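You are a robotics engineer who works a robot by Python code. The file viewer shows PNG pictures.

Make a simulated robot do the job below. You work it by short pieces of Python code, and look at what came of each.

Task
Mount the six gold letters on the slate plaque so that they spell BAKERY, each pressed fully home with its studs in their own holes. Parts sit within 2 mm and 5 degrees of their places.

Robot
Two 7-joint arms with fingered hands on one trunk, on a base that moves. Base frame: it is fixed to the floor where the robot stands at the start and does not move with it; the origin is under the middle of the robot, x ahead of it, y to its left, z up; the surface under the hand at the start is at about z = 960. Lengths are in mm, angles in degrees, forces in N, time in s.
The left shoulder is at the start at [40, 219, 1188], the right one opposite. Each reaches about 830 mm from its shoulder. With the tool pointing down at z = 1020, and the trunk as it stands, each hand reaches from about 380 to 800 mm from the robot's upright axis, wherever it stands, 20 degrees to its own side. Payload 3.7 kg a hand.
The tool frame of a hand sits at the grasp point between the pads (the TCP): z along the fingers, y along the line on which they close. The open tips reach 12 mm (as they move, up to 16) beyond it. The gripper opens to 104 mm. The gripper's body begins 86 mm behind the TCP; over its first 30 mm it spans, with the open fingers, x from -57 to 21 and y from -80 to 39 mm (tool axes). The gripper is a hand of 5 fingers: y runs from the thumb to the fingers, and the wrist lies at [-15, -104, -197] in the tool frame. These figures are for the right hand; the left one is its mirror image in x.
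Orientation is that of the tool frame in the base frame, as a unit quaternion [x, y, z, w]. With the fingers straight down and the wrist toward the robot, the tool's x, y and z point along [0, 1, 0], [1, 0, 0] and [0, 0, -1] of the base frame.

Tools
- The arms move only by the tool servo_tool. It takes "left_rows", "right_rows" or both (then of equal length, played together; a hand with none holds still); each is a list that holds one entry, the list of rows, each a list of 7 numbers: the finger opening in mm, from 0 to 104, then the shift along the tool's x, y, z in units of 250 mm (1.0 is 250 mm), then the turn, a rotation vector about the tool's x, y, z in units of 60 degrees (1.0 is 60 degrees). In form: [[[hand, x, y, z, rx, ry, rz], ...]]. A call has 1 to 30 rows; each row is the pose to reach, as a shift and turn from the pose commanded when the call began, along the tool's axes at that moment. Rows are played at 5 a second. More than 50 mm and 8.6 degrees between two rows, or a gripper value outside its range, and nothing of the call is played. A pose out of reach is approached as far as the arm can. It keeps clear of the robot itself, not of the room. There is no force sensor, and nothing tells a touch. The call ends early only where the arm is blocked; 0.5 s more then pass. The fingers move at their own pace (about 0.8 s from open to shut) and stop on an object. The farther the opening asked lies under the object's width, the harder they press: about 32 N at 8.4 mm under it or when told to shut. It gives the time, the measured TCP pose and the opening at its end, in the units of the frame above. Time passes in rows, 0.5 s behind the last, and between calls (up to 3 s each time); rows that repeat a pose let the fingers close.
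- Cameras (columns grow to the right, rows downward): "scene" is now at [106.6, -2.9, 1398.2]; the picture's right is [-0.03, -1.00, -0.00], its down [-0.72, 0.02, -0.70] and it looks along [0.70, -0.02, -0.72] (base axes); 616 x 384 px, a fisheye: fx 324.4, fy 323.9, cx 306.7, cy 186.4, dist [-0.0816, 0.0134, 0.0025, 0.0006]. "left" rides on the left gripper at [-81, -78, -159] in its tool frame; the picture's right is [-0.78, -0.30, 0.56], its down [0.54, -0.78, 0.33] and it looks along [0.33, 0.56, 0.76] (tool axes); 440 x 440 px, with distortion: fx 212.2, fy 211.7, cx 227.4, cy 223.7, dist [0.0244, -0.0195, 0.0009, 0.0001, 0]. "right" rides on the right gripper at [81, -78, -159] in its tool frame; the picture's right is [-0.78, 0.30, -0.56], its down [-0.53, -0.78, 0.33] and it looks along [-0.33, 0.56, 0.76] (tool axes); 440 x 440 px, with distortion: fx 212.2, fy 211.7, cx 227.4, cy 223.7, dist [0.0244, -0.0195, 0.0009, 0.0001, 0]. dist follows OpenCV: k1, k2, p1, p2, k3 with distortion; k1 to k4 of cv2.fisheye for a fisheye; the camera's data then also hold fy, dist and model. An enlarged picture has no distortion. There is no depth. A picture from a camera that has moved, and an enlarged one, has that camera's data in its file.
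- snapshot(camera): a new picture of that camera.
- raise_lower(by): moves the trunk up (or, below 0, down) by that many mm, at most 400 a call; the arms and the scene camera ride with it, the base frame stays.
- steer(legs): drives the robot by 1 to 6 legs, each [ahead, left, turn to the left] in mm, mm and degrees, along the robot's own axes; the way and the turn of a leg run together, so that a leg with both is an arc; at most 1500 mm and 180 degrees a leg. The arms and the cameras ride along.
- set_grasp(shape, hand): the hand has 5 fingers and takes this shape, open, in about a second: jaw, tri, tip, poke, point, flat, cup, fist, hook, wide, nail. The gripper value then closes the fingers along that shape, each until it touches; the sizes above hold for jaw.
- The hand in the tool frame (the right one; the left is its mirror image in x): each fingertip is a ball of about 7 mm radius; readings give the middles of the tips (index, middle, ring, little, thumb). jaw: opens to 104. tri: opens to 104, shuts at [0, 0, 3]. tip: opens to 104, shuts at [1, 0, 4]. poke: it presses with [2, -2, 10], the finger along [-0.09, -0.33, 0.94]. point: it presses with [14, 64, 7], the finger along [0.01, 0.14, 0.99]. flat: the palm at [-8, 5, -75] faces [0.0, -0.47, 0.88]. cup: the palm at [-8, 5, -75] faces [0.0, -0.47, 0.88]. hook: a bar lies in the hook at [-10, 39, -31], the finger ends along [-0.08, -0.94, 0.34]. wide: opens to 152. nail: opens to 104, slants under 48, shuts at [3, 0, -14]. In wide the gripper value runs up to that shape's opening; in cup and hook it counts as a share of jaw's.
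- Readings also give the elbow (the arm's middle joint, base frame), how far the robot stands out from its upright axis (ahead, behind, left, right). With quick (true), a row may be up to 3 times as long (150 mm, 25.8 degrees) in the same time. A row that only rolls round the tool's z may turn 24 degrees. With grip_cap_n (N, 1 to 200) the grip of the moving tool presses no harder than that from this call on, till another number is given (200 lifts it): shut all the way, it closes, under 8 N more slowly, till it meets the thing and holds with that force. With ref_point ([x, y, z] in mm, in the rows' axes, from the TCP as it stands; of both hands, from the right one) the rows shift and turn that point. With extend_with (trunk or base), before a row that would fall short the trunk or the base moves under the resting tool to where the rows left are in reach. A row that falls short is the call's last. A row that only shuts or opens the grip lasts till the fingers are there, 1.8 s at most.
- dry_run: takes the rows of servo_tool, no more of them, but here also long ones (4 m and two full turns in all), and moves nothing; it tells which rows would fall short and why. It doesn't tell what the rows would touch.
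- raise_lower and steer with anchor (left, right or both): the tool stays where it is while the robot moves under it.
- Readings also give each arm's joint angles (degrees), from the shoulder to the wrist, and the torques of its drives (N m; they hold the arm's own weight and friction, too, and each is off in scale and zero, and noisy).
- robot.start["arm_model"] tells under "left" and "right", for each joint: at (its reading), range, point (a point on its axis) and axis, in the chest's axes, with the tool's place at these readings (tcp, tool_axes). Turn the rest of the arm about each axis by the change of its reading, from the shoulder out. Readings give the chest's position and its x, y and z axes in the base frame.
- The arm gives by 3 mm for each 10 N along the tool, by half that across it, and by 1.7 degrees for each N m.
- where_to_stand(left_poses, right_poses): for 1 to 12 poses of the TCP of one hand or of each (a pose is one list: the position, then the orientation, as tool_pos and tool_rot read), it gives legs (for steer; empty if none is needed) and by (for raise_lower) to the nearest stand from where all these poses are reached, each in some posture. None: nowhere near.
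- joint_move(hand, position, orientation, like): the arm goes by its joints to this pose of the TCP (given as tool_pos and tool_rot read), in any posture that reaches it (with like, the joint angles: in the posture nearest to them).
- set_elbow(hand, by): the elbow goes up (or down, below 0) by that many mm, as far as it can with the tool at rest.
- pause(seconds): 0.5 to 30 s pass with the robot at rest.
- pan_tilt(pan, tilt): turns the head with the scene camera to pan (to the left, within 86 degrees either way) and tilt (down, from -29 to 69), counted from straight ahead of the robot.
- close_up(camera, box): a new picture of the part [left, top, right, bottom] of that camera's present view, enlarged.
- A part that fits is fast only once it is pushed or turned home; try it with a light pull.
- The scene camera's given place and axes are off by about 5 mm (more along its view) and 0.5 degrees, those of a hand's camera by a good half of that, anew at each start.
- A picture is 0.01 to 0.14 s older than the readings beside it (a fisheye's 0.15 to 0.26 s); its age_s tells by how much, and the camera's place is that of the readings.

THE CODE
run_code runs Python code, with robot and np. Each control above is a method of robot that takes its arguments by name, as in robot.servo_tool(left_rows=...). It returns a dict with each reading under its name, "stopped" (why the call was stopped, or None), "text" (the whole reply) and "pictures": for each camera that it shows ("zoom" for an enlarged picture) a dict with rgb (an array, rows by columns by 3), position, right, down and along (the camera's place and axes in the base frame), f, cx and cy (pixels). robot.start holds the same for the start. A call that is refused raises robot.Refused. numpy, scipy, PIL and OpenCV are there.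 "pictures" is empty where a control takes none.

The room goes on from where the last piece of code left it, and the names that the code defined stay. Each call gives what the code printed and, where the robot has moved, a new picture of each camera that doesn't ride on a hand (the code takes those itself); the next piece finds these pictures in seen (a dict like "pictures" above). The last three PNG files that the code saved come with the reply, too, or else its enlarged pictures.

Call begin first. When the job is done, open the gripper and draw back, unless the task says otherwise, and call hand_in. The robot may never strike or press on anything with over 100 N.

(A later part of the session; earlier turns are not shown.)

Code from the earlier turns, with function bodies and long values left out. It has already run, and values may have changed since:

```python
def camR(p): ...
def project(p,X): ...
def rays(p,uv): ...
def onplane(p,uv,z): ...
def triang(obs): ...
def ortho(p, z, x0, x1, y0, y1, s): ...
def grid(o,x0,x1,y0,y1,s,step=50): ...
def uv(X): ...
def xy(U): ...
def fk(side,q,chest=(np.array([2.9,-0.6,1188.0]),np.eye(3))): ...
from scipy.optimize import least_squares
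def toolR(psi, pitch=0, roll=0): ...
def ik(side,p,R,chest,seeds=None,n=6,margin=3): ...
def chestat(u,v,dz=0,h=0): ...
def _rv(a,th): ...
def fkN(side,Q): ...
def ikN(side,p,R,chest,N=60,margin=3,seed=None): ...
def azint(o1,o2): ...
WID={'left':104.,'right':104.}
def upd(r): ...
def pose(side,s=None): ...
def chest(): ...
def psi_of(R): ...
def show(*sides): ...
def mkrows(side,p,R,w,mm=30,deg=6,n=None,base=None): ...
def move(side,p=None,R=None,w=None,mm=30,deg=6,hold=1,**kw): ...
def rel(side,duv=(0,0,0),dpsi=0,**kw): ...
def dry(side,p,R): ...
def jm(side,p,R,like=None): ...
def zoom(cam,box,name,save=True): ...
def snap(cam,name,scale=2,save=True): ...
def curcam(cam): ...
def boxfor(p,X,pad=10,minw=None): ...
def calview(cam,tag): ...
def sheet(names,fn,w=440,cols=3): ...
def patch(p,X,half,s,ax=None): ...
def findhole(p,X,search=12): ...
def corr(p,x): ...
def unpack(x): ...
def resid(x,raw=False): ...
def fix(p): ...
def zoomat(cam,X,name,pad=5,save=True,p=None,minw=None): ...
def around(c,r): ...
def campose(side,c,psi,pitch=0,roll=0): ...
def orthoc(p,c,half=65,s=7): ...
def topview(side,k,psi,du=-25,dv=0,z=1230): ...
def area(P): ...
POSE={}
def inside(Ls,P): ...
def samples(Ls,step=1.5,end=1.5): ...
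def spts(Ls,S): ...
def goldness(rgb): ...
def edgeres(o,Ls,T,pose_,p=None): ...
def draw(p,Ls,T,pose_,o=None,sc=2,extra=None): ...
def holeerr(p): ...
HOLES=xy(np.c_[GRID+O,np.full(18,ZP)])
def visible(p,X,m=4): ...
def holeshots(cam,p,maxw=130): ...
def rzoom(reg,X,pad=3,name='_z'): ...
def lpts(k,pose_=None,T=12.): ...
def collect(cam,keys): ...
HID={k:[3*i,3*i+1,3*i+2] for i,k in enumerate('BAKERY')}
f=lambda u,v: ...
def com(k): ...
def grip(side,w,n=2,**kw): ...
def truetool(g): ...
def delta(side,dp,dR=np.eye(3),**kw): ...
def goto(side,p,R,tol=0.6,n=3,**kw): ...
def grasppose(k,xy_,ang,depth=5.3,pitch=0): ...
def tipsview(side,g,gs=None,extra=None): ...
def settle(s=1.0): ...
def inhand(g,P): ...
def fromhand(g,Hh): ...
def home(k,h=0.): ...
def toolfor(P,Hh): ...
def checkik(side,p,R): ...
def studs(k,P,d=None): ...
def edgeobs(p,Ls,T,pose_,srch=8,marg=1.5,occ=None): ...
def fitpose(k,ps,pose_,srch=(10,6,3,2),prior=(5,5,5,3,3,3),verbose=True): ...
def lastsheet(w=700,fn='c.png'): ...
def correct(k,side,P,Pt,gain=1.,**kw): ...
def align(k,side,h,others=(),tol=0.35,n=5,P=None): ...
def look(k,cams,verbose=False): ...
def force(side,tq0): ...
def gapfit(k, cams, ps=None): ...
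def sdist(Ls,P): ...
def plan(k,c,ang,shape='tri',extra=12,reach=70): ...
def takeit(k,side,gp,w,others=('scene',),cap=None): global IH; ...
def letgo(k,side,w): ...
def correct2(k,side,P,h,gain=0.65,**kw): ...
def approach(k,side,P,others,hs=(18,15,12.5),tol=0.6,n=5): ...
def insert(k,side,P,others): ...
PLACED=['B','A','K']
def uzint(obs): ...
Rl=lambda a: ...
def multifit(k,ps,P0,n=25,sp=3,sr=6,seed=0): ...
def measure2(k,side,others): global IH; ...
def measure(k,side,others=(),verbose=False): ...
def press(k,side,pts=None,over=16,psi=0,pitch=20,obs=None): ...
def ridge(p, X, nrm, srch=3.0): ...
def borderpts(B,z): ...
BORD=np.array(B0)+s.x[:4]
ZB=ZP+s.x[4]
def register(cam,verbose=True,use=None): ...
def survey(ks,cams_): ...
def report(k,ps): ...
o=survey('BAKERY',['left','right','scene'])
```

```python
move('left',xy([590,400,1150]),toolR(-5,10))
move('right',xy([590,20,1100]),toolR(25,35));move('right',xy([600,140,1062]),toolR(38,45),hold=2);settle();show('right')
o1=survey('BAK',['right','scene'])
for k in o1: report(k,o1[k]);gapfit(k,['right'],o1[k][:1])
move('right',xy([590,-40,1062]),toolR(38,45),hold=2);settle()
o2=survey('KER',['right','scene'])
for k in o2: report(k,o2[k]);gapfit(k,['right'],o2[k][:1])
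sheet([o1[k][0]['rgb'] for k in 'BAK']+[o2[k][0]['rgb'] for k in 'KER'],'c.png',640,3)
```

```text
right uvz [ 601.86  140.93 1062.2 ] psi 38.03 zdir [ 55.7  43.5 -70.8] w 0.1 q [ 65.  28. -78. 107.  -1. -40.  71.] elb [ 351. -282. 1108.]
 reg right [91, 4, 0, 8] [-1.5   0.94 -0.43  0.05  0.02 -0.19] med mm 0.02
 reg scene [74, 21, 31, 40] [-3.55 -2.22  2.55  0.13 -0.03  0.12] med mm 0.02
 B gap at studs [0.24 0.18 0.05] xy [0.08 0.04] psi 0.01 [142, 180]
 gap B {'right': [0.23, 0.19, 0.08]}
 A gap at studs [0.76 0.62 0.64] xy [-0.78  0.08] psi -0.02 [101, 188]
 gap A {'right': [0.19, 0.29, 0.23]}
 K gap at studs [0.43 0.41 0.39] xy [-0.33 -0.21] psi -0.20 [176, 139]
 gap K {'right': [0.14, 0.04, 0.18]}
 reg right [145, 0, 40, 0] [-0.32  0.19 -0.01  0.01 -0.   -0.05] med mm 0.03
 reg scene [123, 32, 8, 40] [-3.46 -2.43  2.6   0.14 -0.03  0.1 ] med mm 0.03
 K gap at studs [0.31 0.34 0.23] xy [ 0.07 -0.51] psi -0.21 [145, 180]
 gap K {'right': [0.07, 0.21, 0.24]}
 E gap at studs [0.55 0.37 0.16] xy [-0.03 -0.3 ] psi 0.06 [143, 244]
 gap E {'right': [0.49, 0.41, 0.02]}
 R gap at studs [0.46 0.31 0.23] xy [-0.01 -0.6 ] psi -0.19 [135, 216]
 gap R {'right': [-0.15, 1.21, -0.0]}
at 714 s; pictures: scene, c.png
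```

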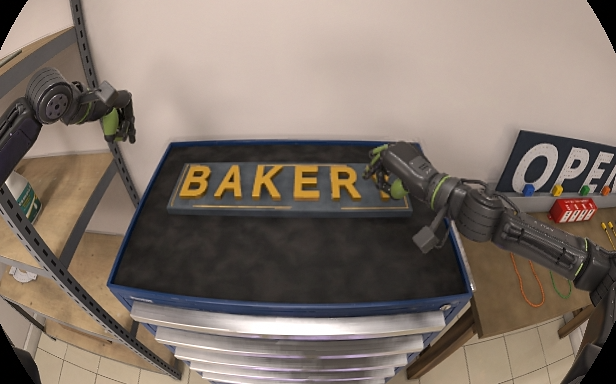

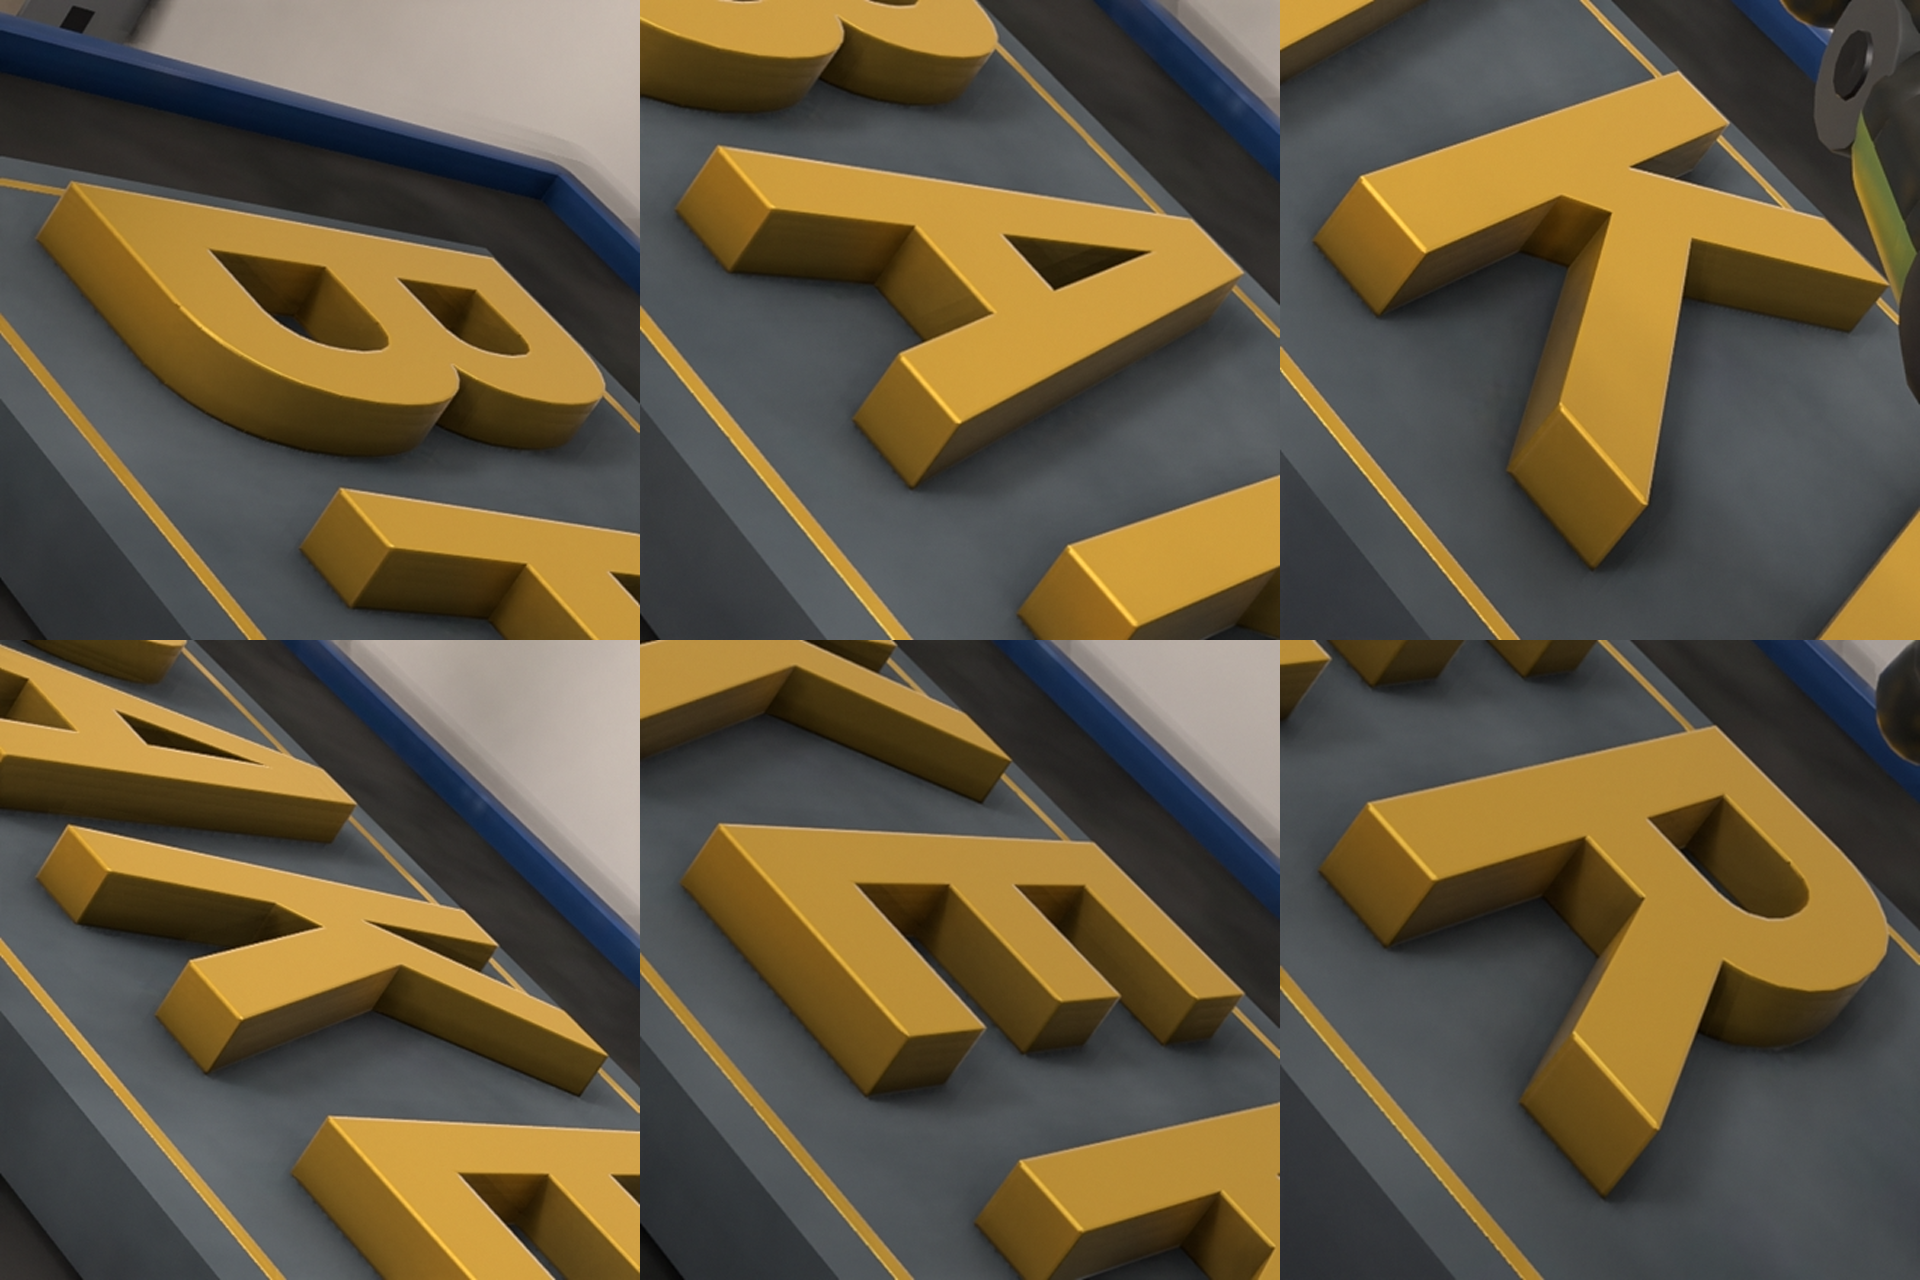

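```python
move('right',xy([560,-130,1150]),toolR(15,20));move('right',xy([500,-170,1200]),toolR(0,5));move('left',xy([520,310,1200]),toolR(0,5))
for s in ('left','right'):
    upd(robot.set_grasp(shape='jaw',hand=s));grip(s,104,4)
settle(2);show()
zoomat('scene',np.vstack([X for X,_ in borderpts(BORD,ZB)]),'fin',pad=14)
```

```text
left uvz [ 519.28  309.39 1201.  ] psi 0.12 zdir [  9.1   0.4 -99.6] w 101.0 q [110.  61. -79. 117.  76. -87.  55.] elb [ 245.  553. 1286.]
right uvz [ 499.25 -170.16 1201.2 ] psi 0.05 zdir [  8.5  -0.7 -99.6] w 103.0 q [115.  62. -84. 121.  78. -87.  58.] elb [ 236. -422. 1297.]
at 726 s; pictures: scene, fin.png
```

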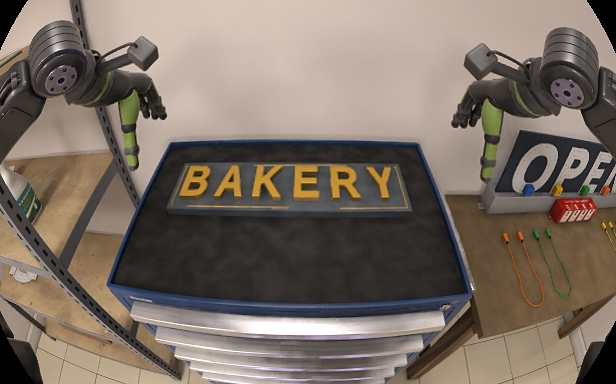

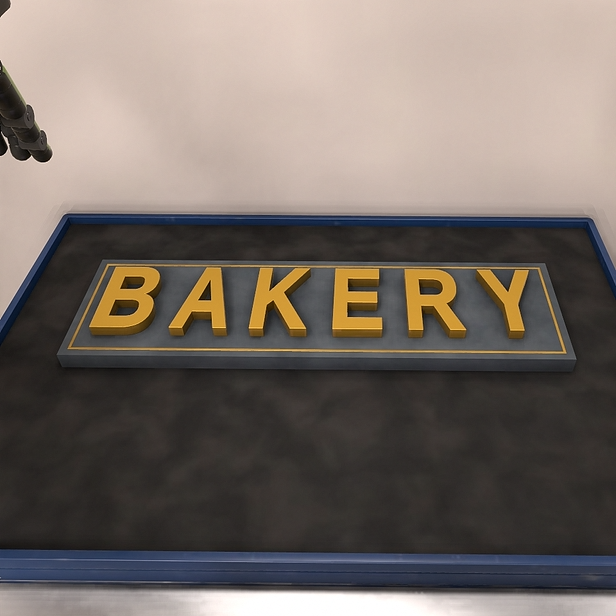

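Request:
hand_in()

```text
Handed in.
```

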